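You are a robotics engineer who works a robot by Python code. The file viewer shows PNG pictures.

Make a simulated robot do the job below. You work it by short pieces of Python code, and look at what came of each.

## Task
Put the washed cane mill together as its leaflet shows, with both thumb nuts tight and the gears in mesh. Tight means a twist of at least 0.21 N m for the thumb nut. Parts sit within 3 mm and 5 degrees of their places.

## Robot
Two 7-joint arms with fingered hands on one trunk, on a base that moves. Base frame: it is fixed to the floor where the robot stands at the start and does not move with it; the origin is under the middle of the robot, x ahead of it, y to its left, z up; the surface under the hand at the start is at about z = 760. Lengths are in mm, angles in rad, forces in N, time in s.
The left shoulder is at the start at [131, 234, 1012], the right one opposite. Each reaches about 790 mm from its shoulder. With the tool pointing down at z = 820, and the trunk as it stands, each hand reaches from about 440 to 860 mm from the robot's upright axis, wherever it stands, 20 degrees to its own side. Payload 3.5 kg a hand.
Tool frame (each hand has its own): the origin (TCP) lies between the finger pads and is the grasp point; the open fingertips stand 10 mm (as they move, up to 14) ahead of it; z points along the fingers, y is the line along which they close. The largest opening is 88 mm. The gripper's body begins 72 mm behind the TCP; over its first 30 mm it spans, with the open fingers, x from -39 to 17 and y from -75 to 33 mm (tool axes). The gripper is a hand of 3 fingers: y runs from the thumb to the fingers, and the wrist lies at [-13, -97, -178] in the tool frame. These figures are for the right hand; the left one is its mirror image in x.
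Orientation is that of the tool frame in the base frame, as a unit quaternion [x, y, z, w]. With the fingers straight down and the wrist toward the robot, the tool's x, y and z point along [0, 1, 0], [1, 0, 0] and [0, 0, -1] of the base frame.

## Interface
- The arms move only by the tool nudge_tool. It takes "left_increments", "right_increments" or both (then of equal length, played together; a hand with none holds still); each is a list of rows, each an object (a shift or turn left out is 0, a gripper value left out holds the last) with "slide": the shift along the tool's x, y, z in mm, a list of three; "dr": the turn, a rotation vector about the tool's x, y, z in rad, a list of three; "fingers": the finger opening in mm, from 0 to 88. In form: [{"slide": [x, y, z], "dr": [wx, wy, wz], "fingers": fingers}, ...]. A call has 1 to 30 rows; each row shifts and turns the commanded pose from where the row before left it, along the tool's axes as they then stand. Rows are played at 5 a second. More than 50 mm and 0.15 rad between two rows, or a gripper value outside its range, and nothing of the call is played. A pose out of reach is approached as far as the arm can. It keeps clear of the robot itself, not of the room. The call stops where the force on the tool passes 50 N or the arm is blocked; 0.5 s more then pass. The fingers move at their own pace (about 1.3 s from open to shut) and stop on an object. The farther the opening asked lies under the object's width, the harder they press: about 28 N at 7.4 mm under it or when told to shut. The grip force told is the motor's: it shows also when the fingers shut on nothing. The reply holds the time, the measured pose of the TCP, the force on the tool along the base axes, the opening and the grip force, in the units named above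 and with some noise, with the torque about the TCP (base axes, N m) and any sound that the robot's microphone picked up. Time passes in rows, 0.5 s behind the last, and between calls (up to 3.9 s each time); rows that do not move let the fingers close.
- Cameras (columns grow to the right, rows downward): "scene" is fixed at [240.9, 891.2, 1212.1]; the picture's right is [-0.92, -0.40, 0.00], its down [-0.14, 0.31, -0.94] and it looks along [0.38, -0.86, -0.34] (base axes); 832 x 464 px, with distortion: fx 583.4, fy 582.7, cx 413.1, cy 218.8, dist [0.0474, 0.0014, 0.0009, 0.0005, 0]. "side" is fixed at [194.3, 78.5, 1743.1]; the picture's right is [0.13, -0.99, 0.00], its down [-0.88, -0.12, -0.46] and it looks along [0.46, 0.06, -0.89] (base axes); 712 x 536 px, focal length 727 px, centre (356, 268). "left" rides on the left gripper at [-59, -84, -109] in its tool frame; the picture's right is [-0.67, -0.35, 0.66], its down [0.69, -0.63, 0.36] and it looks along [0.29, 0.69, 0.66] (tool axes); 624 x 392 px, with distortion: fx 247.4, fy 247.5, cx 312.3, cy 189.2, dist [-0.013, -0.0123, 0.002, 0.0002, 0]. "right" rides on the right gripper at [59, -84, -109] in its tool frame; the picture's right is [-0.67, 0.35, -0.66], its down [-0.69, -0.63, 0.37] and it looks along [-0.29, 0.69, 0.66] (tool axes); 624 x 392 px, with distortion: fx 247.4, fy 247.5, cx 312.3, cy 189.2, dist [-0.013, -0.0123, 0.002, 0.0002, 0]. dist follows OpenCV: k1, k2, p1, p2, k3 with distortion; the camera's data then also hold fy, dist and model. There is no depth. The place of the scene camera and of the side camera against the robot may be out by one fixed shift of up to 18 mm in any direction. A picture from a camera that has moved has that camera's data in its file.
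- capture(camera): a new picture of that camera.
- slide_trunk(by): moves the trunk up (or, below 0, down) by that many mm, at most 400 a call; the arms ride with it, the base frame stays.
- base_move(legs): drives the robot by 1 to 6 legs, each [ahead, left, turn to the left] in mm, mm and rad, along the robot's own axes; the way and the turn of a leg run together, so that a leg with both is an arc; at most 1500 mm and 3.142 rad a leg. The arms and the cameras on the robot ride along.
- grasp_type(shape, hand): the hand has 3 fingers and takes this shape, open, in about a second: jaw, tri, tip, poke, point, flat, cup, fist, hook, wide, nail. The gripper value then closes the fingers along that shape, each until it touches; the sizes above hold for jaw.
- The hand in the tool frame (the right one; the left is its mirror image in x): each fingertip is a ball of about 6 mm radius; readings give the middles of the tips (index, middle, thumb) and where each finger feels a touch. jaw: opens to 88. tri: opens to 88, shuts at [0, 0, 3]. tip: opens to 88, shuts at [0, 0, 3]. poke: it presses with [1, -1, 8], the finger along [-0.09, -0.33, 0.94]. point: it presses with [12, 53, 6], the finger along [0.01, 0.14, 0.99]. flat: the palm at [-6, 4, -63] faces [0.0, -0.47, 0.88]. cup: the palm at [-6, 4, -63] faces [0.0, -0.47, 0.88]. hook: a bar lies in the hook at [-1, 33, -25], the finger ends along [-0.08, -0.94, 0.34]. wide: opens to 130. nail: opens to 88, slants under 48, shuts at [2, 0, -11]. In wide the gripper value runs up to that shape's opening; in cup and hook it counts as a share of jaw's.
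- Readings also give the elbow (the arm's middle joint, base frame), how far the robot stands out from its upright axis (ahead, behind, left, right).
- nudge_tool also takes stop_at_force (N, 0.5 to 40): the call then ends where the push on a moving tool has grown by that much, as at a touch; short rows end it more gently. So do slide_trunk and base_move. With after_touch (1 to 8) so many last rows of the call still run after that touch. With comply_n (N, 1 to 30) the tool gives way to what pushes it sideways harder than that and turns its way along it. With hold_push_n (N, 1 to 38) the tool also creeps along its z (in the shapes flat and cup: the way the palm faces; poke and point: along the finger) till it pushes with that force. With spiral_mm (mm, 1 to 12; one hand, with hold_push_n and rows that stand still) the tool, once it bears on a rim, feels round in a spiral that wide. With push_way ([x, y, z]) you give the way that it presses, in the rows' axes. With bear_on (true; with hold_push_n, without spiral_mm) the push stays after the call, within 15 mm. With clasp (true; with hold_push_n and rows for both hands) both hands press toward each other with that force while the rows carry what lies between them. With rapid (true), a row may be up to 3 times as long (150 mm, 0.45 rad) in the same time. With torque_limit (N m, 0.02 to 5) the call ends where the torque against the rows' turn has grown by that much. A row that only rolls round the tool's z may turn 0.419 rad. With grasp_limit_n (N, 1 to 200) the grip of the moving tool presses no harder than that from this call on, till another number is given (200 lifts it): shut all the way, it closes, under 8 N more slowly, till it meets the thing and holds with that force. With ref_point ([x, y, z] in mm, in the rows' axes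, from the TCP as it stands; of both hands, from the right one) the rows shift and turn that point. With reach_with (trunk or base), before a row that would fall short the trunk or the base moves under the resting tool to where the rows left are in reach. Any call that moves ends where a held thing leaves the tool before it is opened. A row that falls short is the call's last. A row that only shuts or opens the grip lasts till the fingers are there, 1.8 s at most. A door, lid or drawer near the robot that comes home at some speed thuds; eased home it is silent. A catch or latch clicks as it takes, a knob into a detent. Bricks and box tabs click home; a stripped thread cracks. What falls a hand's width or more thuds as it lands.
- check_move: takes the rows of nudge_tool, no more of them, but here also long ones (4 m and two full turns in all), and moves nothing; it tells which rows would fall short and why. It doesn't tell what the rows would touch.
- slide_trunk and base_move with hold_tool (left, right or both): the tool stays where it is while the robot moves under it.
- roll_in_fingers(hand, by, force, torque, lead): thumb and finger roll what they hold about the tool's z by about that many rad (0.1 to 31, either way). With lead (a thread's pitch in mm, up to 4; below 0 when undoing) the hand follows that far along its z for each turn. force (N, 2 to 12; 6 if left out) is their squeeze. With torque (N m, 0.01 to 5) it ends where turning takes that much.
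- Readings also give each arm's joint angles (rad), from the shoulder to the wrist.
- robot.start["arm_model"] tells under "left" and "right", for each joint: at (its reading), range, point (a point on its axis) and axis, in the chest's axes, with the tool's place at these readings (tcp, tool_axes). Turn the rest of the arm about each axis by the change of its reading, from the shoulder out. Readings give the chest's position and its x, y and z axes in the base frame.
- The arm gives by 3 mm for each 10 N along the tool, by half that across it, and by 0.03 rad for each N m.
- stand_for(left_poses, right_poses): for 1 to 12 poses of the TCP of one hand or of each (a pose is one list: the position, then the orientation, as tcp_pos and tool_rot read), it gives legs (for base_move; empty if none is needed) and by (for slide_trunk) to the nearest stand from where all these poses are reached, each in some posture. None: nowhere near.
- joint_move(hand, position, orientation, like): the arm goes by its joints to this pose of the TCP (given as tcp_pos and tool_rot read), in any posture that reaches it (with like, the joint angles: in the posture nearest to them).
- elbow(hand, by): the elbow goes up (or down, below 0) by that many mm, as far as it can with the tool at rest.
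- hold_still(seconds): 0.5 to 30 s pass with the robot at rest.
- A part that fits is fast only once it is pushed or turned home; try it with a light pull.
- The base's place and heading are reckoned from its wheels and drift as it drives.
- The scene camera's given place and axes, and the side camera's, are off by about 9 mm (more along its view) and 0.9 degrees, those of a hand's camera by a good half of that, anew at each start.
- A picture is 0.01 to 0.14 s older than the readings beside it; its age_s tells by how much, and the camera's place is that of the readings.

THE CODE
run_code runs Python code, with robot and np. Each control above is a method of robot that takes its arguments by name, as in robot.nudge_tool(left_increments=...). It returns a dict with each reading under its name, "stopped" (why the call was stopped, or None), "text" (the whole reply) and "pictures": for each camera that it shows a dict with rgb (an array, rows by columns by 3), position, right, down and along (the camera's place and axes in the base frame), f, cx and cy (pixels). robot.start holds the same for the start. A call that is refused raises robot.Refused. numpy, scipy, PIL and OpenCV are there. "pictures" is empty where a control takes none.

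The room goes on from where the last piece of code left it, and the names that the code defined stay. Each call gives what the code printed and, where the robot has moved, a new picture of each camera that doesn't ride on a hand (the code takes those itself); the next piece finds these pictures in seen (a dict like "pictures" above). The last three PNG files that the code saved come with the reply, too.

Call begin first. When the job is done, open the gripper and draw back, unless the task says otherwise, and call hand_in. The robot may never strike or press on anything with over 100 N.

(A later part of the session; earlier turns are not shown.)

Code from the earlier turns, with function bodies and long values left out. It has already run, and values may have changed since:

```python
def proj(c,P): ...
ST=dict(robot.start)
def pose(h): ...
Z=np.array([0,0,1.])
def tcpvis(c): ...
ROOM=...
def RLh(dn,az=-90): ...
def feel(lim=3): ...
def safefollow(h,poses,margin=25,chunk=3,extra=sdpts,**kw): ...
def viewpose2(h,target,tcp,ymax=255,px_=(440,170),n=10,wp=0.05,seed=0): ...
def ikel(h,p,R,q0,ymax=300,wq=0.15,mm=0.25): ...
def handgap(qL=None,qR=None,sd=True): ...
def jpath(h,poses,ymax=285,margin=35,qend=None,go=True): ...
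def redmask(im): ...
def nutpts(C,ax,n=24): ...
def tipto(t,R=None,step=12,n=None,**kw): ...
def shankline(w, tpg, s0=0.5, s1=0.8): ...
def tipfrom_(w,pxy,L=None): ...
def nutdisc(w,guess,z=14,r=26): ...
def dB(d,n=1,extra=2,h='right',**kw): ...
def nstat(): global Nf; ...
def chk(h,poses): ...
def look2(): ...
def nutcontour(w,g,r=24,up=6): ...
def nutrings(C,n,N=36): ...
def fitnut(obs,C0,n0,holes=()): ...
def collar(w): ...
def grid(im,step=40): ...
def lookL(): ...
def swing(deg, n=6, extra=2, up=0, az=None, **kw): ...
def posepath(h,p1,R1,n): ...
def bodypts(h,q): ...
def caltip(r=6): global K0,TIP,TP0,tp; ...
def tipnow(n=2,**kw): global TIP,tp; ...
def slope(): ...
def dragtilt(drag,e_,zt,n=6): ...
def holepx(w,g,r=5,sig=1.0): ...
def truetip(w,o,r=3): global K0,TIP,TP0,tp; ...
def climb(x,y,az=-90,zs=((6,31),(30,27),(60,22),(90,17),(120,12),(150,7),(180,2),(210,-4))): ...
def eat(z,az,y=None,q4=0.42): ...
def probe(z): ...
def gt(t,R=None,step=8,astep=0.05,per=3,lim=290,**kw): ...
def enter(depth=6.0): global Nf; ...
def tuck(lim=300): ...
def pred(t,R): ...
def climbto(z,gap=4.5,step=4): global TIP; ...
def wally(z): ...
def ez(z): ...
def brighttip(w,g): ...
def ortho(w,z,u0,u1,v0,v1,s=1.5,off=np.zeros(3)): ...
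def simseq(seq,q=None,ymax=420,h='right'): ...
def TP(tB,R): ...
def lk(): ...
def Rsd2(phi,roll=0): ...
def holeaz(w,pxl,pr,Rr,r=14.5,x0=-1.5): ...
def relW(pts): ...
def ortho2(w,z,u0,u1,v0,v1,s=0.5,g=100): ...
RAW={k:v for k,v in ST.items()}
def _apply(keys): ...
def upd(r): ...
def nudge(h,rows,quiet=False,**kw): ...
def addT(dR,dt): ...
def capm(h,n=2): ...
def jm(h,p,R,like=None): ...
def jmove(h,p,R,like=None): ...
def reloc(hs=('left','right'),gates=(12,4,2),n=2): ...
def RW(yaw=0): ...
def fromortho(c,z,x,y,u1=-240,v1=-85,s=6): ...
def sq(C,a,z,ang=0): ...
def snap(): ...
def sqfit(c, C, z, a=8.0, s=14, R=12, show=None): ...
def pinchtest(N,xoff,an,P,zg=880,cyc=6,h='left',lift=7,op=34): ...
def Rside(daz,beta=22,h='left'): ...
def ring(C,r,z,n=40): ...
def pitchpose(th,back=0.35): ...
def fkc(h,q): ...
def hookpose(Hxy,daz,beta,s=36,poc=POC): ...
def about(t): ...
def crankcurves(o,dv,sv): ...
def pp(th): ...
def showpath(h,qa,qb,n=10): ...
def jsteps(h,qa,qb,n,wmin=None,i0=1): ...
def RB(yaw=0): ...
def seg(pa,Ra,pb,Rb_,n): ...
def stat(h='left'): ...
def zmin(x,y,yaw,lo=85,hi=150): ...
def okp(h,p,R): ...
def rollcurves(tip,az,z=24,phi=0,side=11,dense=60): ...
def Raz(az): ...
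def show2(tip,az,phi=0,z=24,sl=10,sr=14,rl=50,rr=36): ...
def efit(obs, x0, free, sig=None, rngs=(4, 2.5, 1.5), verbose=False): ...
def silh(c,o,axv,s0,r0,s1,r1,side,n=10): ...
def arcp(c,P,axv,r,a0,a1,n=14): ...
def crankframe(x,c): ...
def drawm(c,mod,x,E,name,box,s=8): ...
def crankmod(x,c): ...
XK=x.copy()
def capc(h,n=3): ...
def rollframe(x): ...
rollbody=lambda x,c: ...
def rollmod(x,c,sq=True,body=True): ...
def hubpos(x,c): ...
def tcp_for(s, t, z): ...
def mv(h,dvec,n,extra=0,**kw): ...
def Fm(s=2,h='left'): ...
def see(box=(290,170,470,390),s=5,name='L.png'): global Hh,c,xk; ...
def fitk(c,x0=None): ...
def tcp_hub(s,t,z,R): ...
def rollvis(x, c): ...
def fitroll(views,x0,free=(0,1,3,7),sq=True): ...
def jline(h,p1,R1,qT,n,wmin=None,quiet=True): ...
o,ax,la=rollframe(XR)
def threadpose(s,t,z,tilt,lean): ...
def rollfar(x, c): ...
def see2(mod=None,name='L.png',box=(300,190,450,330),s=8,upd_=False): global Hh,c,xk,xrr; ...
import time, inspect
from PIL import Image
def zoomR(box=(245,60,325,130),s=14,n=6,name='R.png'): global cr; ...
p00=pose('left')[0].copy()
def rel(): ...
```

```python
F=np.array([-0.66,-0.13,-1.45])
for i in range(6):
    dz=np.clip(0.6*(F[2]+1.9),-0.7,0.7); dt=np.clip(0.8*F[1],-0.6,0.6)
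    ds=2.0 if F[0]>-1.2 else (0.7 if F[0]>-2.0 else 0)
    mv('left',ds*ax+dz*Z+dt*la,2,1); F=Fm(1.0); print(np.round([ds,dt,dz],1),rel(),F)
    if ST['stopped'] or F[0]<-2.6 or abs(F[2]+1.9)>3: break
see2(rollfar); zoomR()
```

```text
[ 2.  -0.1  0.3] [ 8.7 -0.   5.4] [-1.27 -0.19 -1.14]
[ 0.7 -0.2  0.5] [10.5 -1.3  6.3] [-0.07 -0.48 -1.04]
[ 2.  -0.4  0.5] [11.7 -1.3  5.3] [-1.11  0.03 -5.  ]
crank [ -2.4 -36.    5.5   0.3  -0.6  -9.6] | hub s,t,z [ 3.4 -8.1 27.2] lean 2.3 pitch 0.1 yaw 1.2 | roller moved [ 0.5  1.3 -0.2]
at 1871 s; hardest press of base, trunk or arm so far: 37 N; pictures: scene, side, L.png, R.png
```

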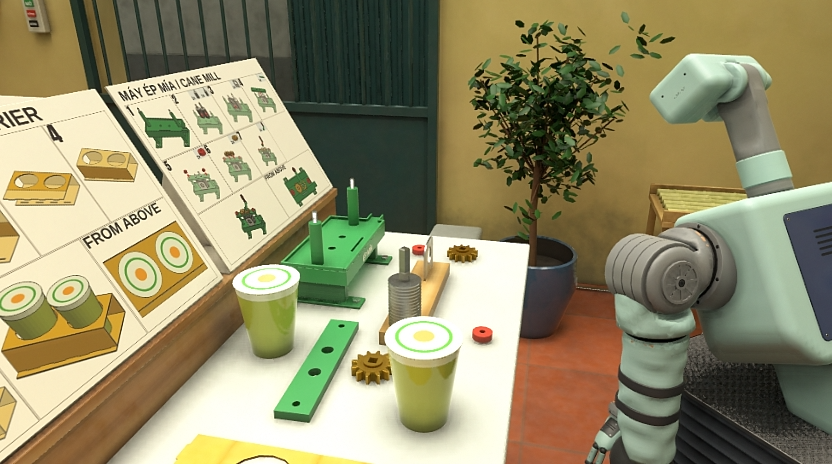

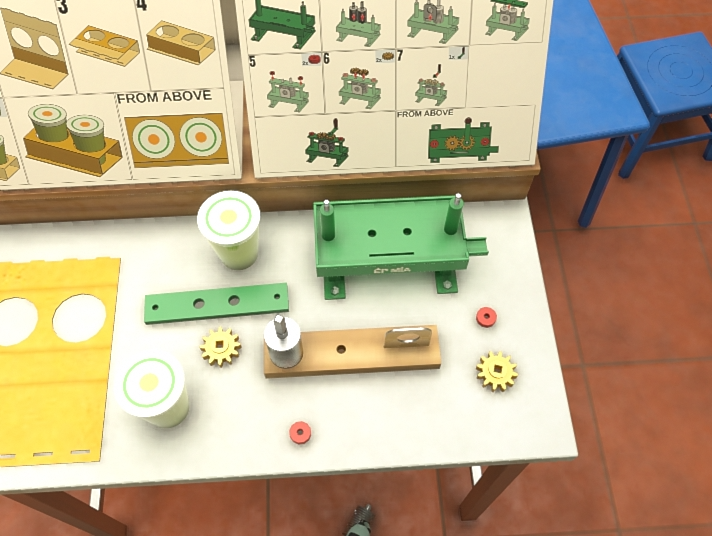

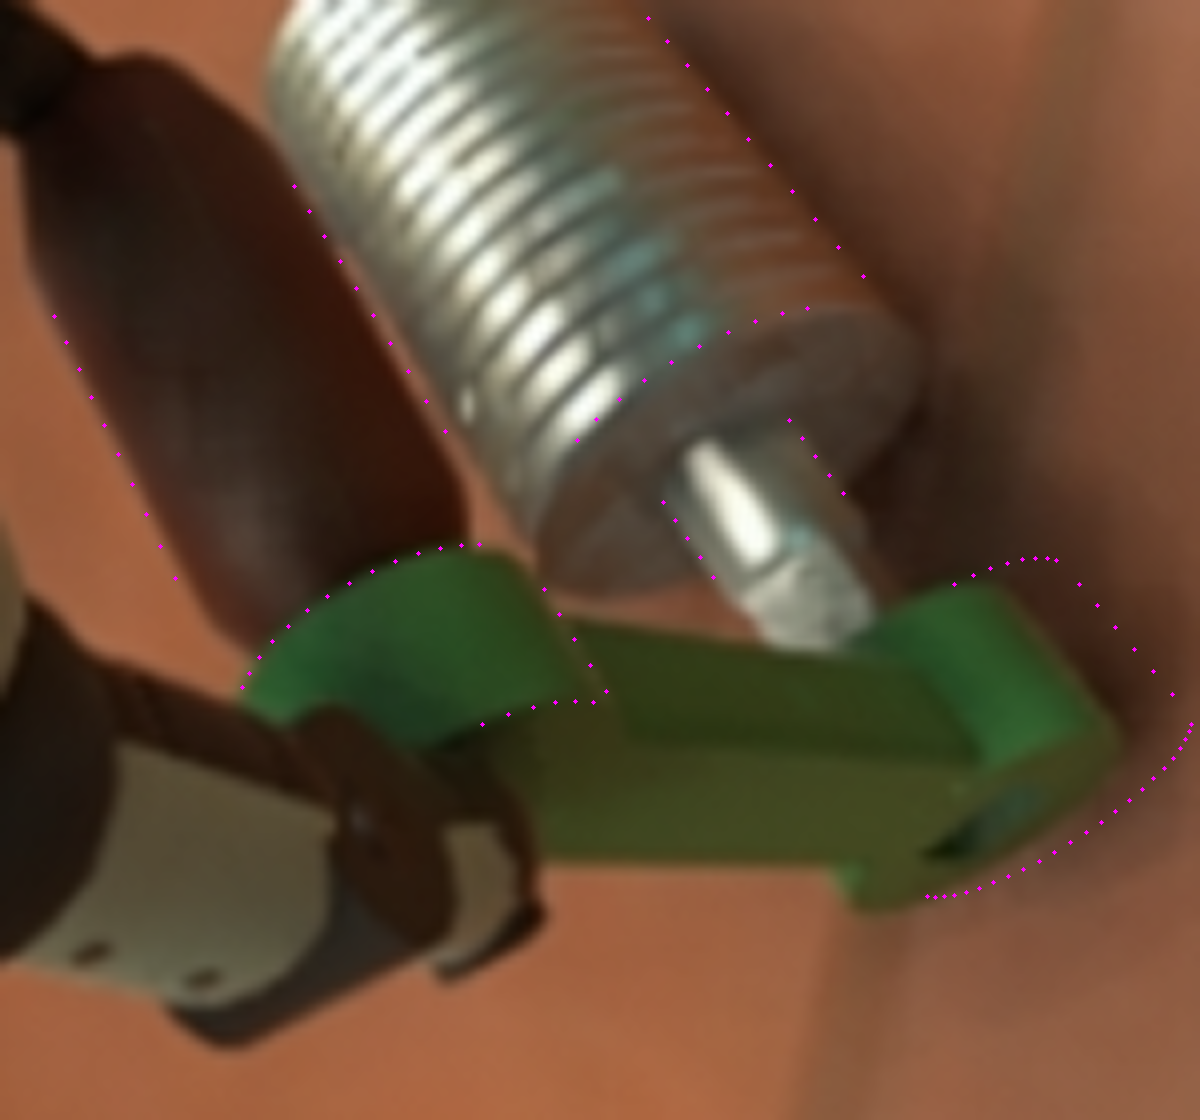

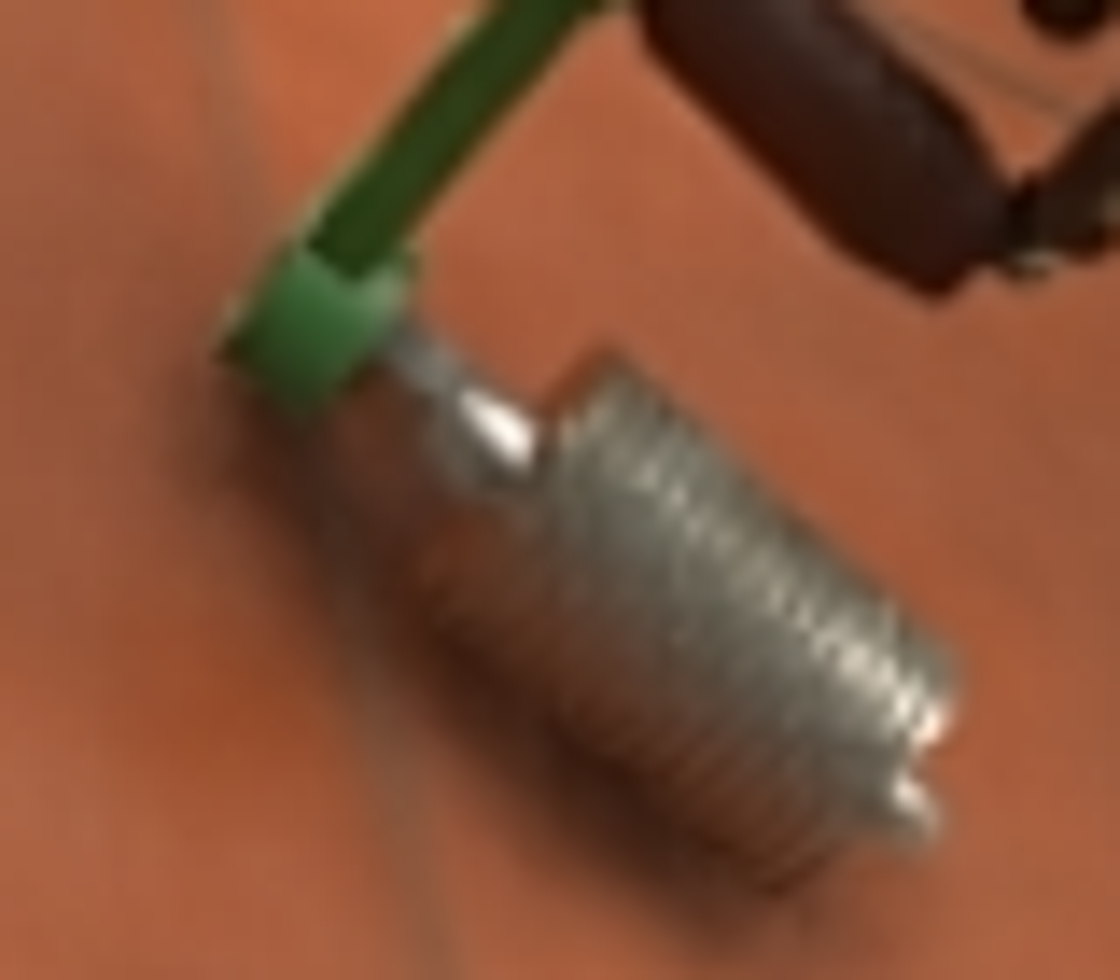

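```python
for i in range(9):
    dz=np.clip(0.2*(F[2]+1.9),-0.6,0.6); dt=np.clip(0.5*F[1],-0.4,0.4)
    ds=2.0 if F[0]>-1.2 else (1.0 if F[0]>-1.8 else 0)
    mv('left',ds*ax+dz*Z+dt*la,2,1); F=Fm(1.0); print(np.round([ds,dt,dz],1),rel(),F)
    if ST['stopped'] or F[0]<-2.8 or abs(F[2]+1.9)>4.5 or rel()[0]>25: break
def fitk(c,x0=None,a0=None):
    c['tool']=tcpvis(c); x0=(XK if x0 is None else x0).copy(); x0[2]=5.5; x0[0]=-2.5; x0[5]=-4.5 if a0 is None else a0
    x,E=efit([(c,crankmod)],x0,[0,1,3,4,5],sig=[1.5,1.0,1.5,2,2,20,1,1,1,1,1],rngs=(4,3,2,1.5)); return x,E[0]
see2(rollfar); zoomR()
```

```text
[ 2.   0.  -0.6] [13.1 -0.3  5.3] [-0.06 -0.3  -1.46]
[ 2.  -0.2  0.1] [16.3 -0.9  5.3] [-0.67  0.09 -1.92]
[ 2.  0. -0.] [18.1 -1.7  6.1] [-1.05  0.31 -4.63]
[ 2.   0.2 -0.5] [19.2 -1.6  4.9] [ 0.14 -0.38 -0.47]
[ 2.  -0.2  0.3] [20.4 -1.1  4.9] [-0.39 -0.43 -0.4 ]
[ 2.  -0.2  0.3] [21.7 -2.   4.6] [-0.54 -0.27 -0.12]
[ 2.  -0.1  0.4] [24.7 -1.3  4.5] [-3.    0.29 -3.17]
crank [ -2.5 -35.6   5.5  -0.7   0.2  -4.1] | hub s,t,z [18.  -1.2 27.6] lean 7.8 pitch -0.5 yaw -0.0 | roller moved [0.8 0.3 0. ]
at 1883 s; hardest press of base, trunk or arm so far: 37 N; pictures: scene, side, L.png, R.png
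```

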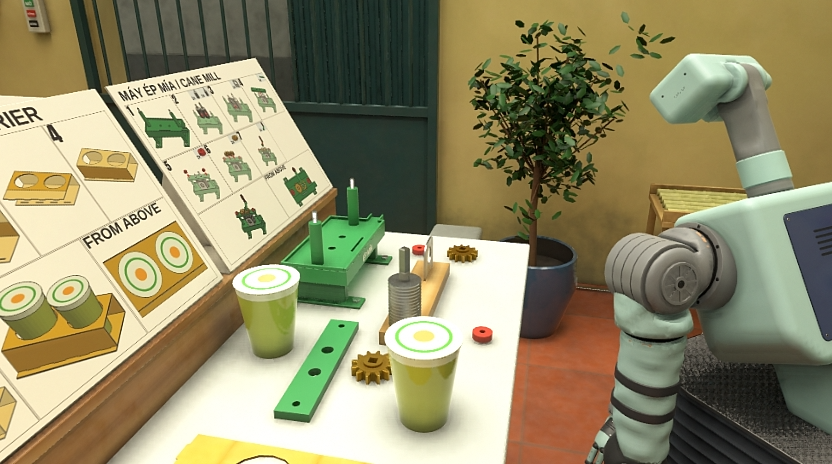

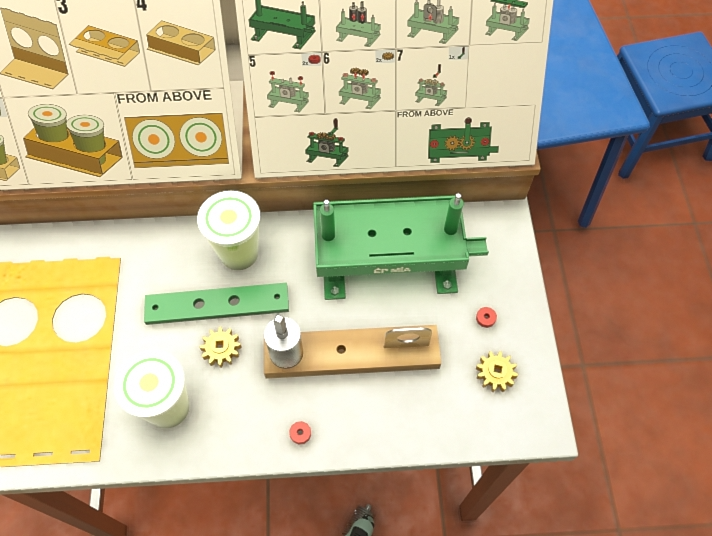

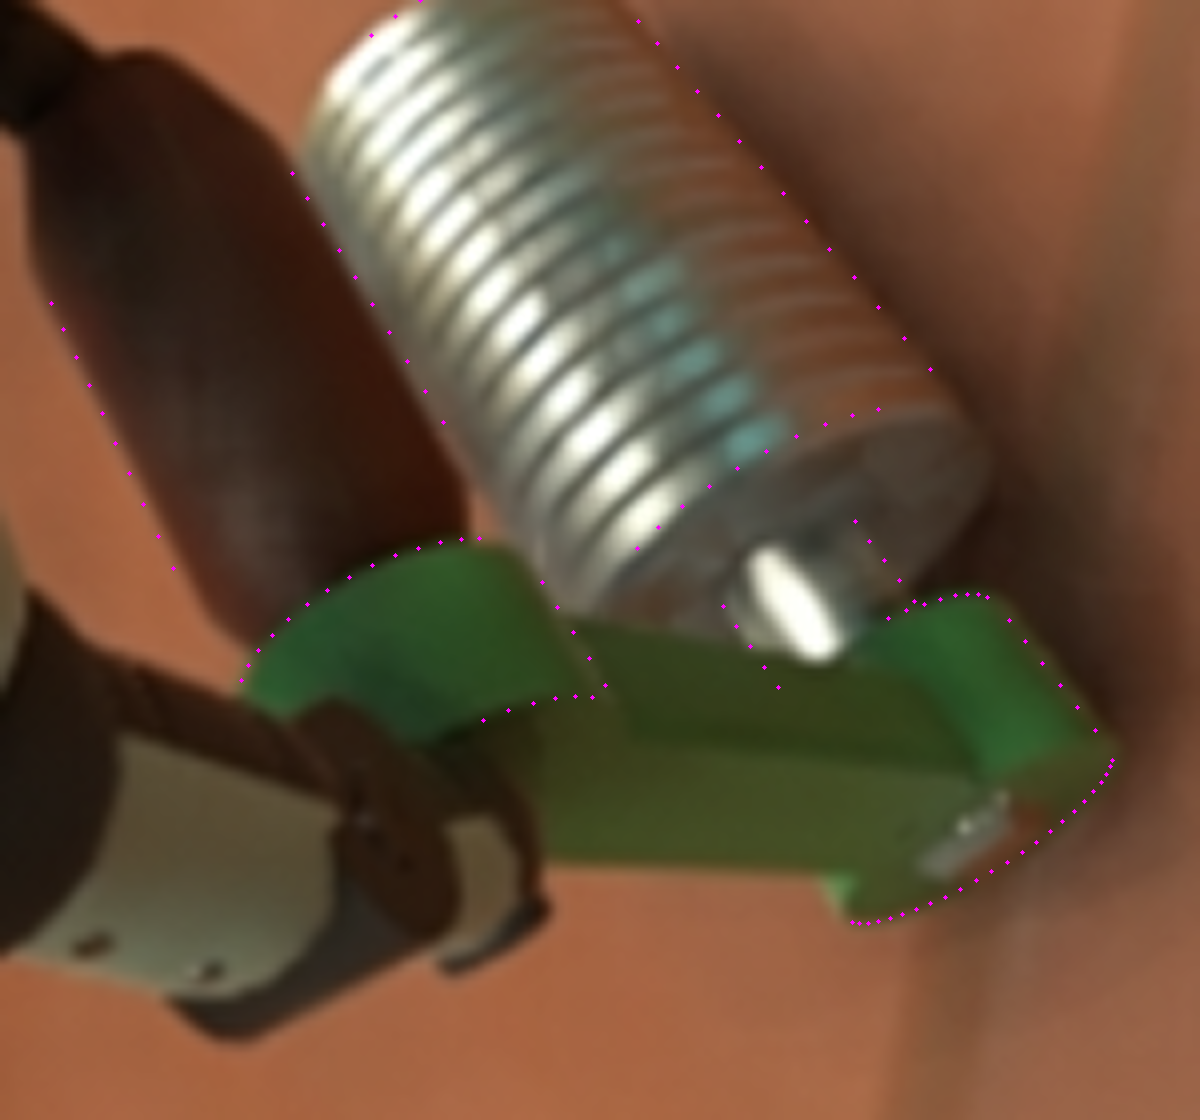

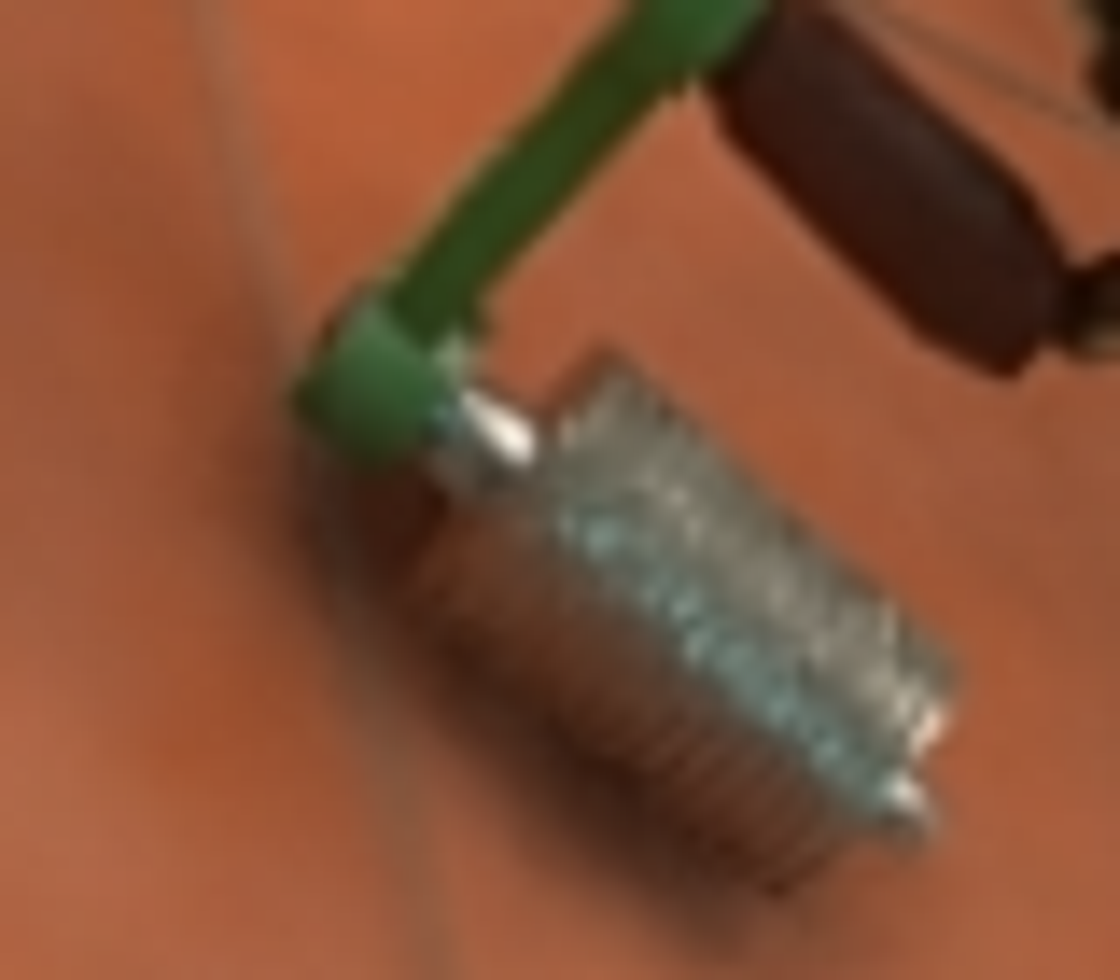

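```python
mv('left',-1.0*ax-0.2*Z,1,1); print(rel(),Fm(2))
print([k for k in ST.keys()])
print(RAW['text'])
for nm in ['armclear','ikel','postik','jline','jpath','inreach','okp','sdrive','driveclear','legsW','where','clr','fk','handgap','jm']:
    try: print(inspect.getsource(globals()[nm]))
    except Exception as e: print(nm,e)
print(ROOM)
```

```text
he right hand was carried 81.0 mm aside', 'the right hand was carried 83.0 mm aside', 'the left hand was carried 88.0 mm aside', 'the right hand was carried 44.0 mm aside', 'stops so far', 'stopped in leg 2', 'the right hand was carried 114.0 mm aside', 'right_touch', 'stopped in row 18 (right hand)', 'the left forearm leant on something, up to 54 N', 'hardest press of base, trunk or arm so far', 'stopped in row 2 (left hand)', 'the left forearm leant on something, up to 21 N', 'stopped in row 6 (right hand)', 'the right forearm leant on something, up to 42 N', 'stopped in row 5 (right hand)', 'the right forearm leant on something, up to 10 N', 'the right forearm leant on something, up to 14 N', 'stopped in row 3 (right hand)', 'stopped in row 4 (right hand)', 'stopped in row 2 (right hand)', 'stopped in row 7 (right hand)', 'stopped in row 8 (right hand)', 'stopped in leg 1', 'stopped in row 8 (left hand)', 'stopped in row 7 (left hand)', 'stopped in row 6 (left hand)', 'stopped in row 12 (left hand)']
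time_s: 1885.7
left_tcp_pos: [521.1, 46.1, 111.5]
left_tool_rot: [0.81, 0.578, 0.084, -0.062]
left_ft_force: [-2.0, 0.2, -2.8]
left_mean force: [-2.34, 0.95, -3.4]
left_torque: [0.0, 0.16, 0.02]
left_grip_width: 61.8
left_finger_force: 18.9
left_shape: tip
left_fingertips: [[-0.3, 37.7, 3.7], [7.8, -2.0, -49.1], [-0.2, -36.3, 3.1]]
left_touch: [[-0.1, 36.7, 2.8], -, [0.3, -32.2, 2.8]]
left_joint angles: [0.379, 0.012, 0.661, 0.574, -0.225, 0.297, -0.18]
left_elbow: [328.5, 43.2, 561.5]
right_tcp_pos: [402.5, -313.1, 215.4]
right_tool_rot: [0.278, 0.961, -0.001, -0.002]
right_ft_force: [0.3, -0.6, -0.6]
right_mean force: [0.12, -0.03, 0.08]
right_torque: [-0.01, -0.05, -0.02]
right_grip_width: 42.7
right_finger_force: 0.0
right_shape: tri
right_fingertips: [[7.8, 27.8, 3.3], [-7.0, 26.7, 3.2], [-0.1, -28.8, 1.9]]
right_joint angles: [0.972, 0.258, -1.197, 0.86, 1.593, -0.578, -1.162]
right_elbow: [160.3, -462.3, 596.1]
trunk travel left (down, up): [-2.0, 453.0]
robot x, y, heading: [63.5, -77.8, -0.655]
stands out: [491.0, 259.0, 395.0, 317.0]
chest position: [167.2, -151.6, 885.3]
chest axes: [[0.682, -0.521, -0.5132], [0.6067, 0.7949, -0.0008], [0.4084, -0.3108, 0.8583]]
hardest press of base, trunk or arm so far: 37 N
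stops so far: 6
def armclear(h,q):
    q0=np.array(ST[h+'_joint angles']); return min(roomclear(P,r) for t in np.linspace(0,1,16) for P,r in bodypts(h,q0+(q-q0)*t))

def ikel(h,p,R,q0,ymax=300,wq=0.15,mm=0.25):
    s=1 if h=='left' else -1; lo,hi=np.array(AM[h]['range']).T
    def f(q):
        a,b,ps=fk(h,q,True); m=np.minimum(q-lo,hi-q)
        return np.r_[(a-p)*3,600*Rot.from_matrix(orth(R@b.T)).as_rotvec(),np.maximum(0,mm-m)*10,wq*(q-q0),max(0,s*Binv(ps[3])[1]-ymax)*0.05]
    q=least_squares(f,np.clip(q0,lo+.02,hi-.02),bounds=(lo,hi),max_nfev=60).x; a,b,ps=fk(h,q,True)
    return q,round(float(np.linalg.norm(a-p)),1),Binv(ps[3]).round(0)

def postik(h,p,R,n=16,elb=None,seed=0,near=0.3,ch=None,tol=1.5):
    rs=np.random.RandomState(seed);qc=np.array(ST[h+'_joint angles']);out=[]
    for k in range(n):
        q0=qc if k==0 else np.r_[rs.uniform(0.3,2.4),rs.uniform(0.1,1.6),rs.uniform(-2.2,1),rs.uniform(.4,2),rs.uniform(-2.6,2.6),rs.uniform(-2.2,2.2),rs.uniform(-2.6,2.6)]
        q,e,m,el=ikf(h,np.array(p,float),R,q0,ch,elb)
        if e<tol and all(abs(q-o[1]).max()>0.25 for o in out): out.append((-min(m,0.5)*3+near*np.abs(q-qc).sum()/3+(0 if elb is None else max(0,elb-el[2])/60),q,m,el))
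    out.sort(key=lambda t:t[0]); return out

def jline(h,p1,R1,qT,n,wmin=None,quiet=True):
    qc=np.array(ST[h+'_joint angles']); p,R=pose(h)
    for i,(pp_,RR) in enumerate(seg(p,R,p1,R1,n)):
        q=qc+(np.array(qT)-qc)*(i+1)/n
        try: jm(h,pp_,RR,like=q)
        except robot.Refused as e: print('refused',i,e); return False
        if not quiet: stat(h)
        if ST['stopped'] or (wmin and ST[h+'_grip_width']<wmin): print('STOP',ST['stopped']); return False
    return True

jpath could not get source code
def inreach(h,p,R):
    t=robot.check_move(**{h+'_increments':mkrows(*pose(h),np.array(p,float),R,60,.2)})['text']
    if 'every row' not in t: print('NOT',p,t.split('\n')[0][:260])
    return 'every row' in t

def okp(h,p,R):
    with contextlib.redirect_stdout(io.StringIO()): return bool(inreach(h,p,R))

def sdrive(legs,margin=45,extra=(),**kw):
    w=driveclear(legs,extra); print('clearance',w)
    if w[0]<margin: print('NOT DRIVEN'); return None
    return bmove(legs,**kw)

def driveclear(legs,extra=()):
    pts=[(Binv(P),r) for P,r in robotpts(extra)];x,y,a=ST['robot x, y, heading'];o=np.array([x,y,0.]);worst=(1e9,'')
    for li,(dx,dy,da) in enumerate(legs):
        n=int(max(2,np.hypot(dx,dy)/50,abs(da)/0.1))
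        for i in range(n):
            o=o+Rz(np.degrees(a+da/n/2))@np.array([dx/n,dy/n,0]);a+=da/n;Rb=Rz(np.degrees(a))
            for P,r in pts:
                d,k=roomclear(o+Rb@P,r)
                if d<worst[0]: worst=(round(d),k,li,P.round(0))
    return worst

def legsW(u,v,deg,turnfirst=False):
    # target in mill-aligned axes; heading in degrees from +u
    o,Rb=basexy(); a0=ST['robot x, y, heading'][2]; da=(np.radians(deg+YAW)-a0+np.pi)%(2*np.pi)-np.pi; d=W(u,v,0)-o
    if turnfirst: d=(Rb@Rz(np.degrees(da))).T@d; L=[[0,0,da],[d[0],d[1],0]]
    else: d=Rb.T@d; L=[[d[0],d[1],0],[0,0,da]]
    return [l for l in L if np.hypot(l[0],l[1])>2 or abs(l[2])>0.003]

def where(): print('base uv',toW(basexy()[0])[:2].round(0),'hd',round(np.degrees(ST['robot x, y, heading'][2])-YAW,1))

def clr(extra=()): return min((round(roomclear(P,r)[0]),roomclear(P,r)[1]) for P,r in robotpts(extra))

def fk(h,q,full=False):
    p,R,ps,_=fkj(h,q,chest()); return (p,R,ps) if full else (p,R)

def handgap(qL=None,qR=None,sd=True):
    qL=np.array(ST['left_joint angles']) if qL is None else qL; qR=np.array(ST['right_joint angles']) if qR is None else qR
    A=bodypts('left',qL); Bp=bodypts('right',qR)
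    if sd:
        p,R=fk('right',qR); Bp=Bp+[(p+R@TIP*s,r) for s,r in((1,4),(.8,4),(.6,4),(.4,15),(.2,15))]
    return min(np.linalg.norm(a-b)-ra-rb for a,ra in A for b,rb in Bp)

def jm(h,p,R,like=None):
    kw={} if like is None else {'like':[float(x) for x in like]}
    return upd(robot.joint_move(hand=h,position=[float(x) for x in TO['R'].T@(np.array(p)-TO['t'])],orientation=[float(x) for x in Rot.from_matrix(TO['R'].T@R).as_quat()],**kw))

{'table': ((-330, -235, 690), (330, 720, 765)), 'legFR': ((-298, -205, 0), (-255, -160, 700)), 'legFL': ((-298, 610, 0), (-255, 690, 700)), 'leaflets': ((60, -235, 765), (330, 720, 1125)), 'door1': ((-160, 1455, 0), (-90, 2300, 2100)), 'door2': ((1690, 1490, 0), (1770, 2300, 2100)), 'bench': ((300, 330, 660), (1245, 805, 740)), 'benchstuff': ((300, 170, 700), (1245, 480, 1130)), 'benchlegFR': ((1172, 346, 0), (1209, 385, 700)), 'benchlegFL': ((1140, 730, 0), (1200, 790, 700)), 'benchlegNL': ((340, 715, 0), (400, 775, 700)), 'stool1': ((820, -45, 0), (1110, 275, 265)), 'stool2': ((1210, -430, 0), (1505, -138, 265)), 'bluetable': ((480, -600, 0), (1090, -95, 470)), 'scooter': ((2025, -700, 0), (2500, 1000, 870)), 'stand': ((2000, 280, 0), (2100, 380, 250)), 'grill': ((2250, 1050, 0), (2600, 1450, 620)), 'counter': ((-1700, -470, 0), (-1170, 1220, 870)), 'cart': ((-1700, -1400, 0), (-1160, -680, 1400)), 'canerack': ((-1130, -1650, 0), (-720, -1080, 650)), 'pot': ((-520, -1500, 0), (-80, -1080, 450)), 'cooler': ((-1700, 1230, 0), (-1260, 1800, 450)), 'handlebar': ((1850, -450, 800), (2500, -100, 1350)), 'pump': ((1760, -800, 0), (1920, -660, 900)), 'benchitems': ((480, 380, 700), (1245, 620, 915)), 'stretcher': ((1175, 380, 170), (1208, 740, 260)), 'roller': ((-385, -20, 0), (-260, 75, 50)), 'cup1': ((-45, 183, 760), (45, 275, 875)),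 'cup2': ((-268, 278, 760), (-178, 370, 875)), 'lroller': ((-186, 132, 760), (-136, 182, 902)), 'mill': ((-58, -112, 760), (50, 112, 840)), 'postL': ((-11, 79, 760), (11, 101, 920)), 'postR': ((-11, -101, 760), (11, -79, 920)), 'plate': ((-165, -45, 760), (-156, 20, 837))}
at 1886 s; hardest press of base, trunk or arm so far: 37 N; pictures: scene, side
```

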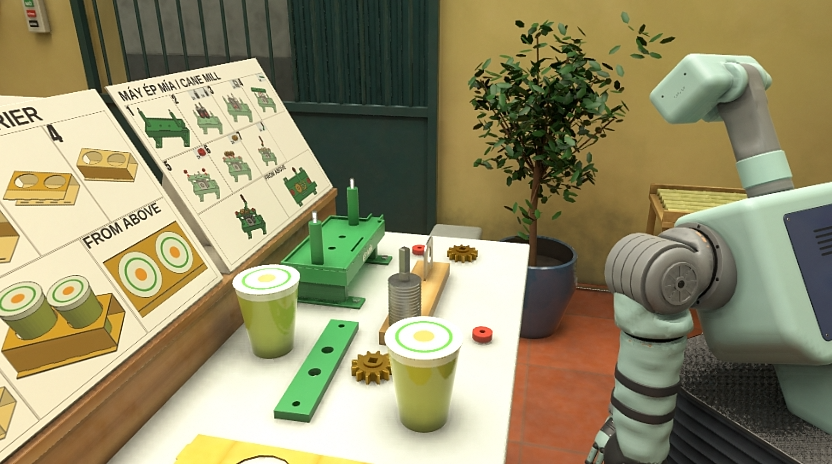

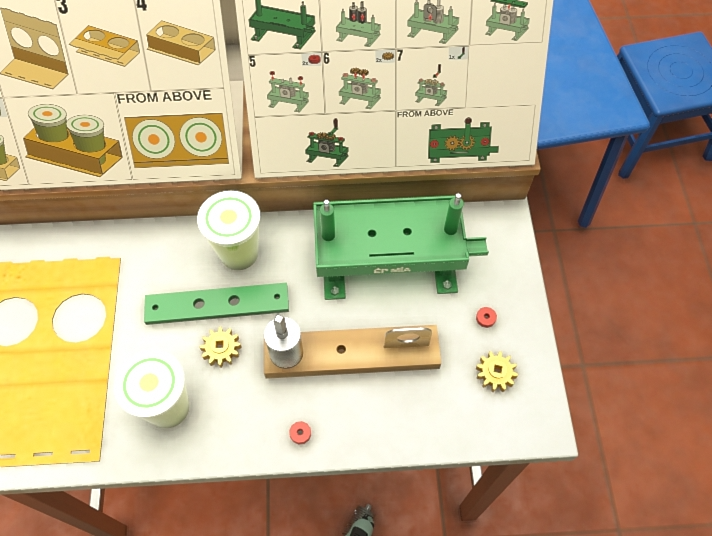

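```python
mv('left',-1.5*ax-0.3*Z,2,1); print(rel(),Fm(1.5))
upd(robot.grasp_type(shape='hook',hand='right')); print(ST['right_fingertips'],ST['right_grip_width'],ST['stopped'])
cr=capc('right',2)
def hookview(cr,h,name='R.png'):
    p,R=tcpvis(cr) if h=='left' else pose(h)
    im=Image.fromarray(np.clip(cr['rgb'],0,255).astype(np.uint8)).resize((624*3,392*3),Image.BICUBIC)
    from PIL import ImageDraw
    d=ImageDraw.Draw(im)
    for t in ST[h+'_fingertips']:
        u=proj(cr,np.array([p+R@np.array(t)]))[0]*3+1; d.ellipse([u[0]-4,u[1]-4,u[0]+4,u[1]+4],fill=(255,0,255))
    for x in (-15,0,15):
        for a in np.arange(0,6.28,0.3):
            u=proj(cr,np.array([p+R@np.array([x,33+11*np.cos(a),-25+11*np.sin(a)])]))[0]*3+1; d.ellipse([u[0]-2,u[1]-2,u[0]+2,u[1]+2],fill=(0,255,255))
    im.save(name)
hookview(cr,'right')
print(rel(),Fm(1))
```

```text
[23.7 -2.3  5. ] [-0.16 -0.24 -0.36]
[[7.4, 29.4, -13.4], [-9.3, 33.1, -7.0], [41.5, 40.6, -35.1]] 39.9 None
[23.4 -2.3  5. ] [-0.44 -0.22 -0.74]
at 1891 s; hardest press of base, trunk or arm so far: 37 N; pictures: scene, side, R.png
```

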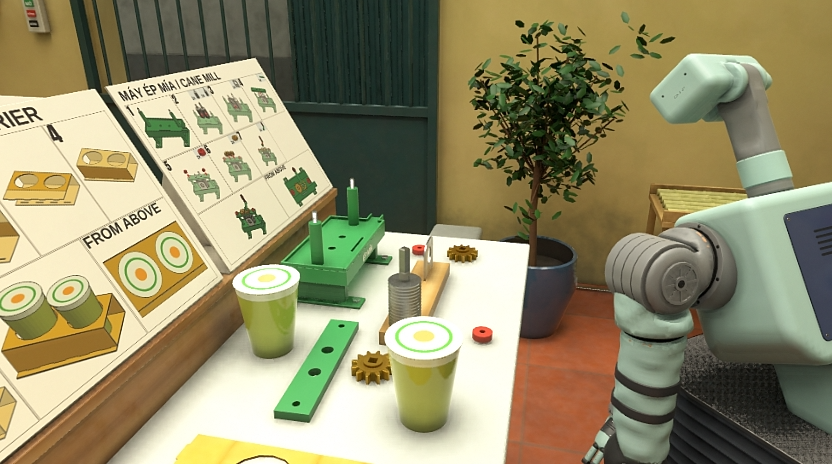

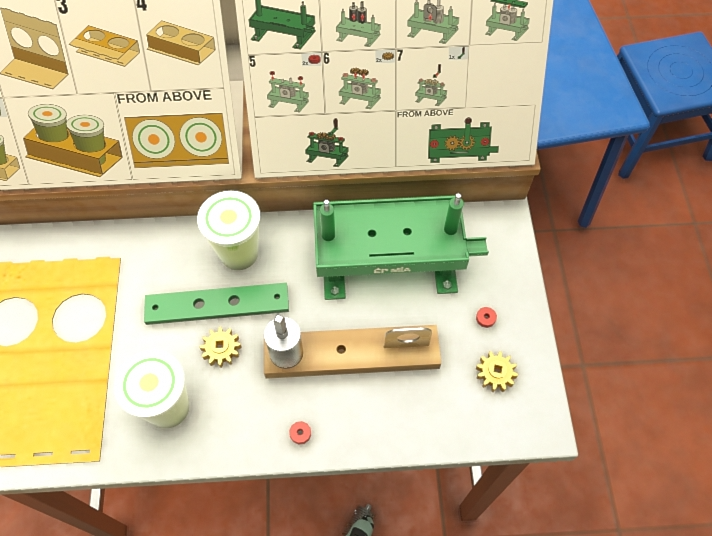

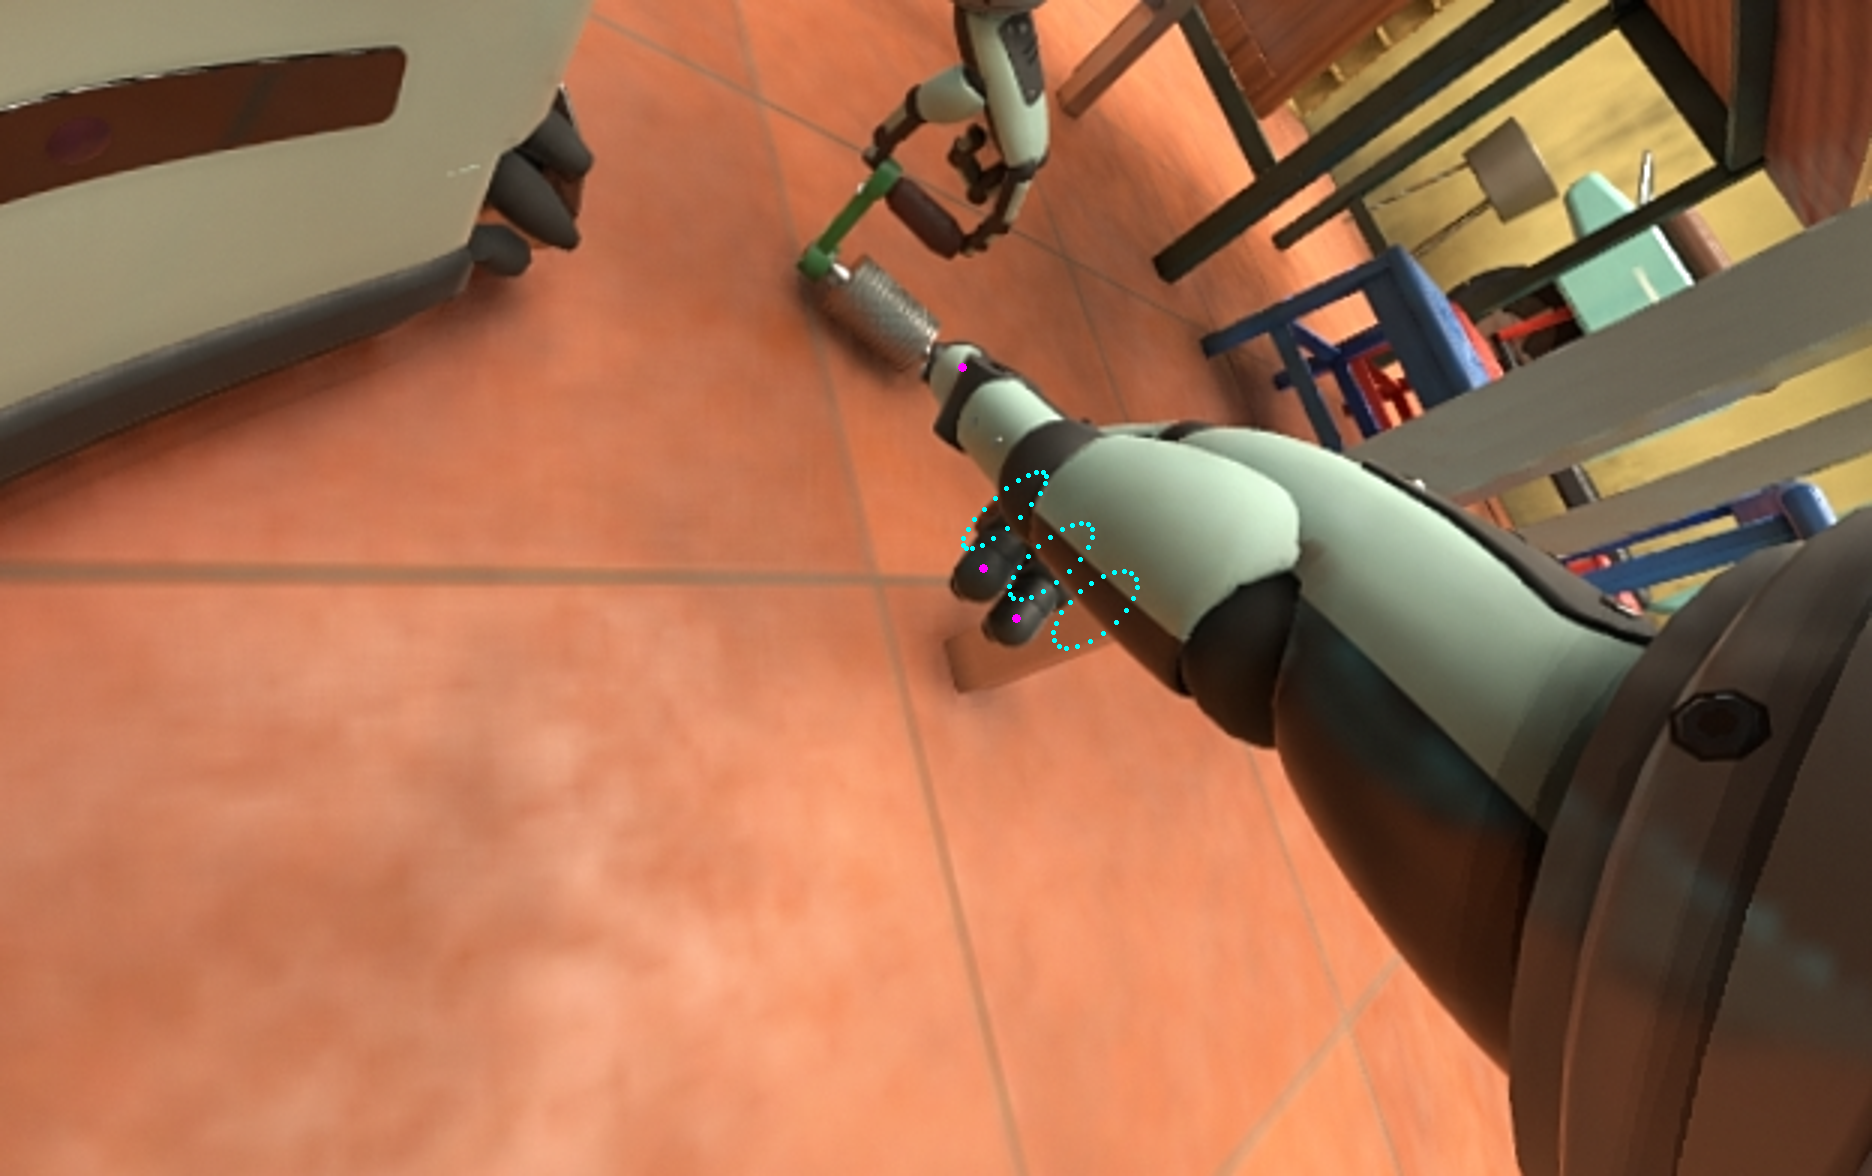

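```python
ims=[]
for g in (88,66,50,35,20,0):
    nudge('right',[{'fingers':g},{}],quiet=True); print(g,ST['right_fingertips'],ST['right_grip_width'],ST['right_finger_force'],ST['right_touch'])
    cr=capc('right',1); ims.append(np.clip(cr['rgb'][90:270,270:450],0,255).astype(np.uint8))
Image.fromarray(np.vstack([np.hstack(ims[:3]),np.hstack(ims[3:])])).resize((540*3,360*3),Image.BICUBIC).save('R.png')
print(rel(),Fm(1),ST['left_touch'])
```

```text
88 [[7.1, 27.7, -13.6], [-8.7, 30.9, -7.8], [41.4, 40.1, -35.2]] 39.9 0.0 None
66 [[7.0, 17.2, -20.6], [-9.3, 18.7, -14.9], [40.2, 40.9, -35.0]] 29.7 0.1 None
50 [[6.6, 10.9, -26.2], [-9.0, 11.6, -20.0], [41.2, 41.0, -34.6]] 22.4 0.0 None
35 [[6.9, 8.2, -30.5], [-8.8, 8.0, -27.6], [39.6, 40.9, -35.0]] 16.2 0.1 None
20 [[6.3, 3.7, -37.6], [-8.5, 4.6, -35.4], [39.6, 40.9, -35.0]] 8.9 0.1 None
0 [[6.3, 2.7, -47.1], [-7.1, 3.8, -45.3], [33.7, 44.5, -37.3]] 0.3 11.8 None
[23.4 -2.3  5. ] [-0.33 -0.25 -0.54] [[-0.5, 36.5, 3.2], None, [0.6, -32.1, 2.2]]
at 1899 s; hardest press of base, trunk or arm so far: 37 N; pictures: scene, side, R.png
```

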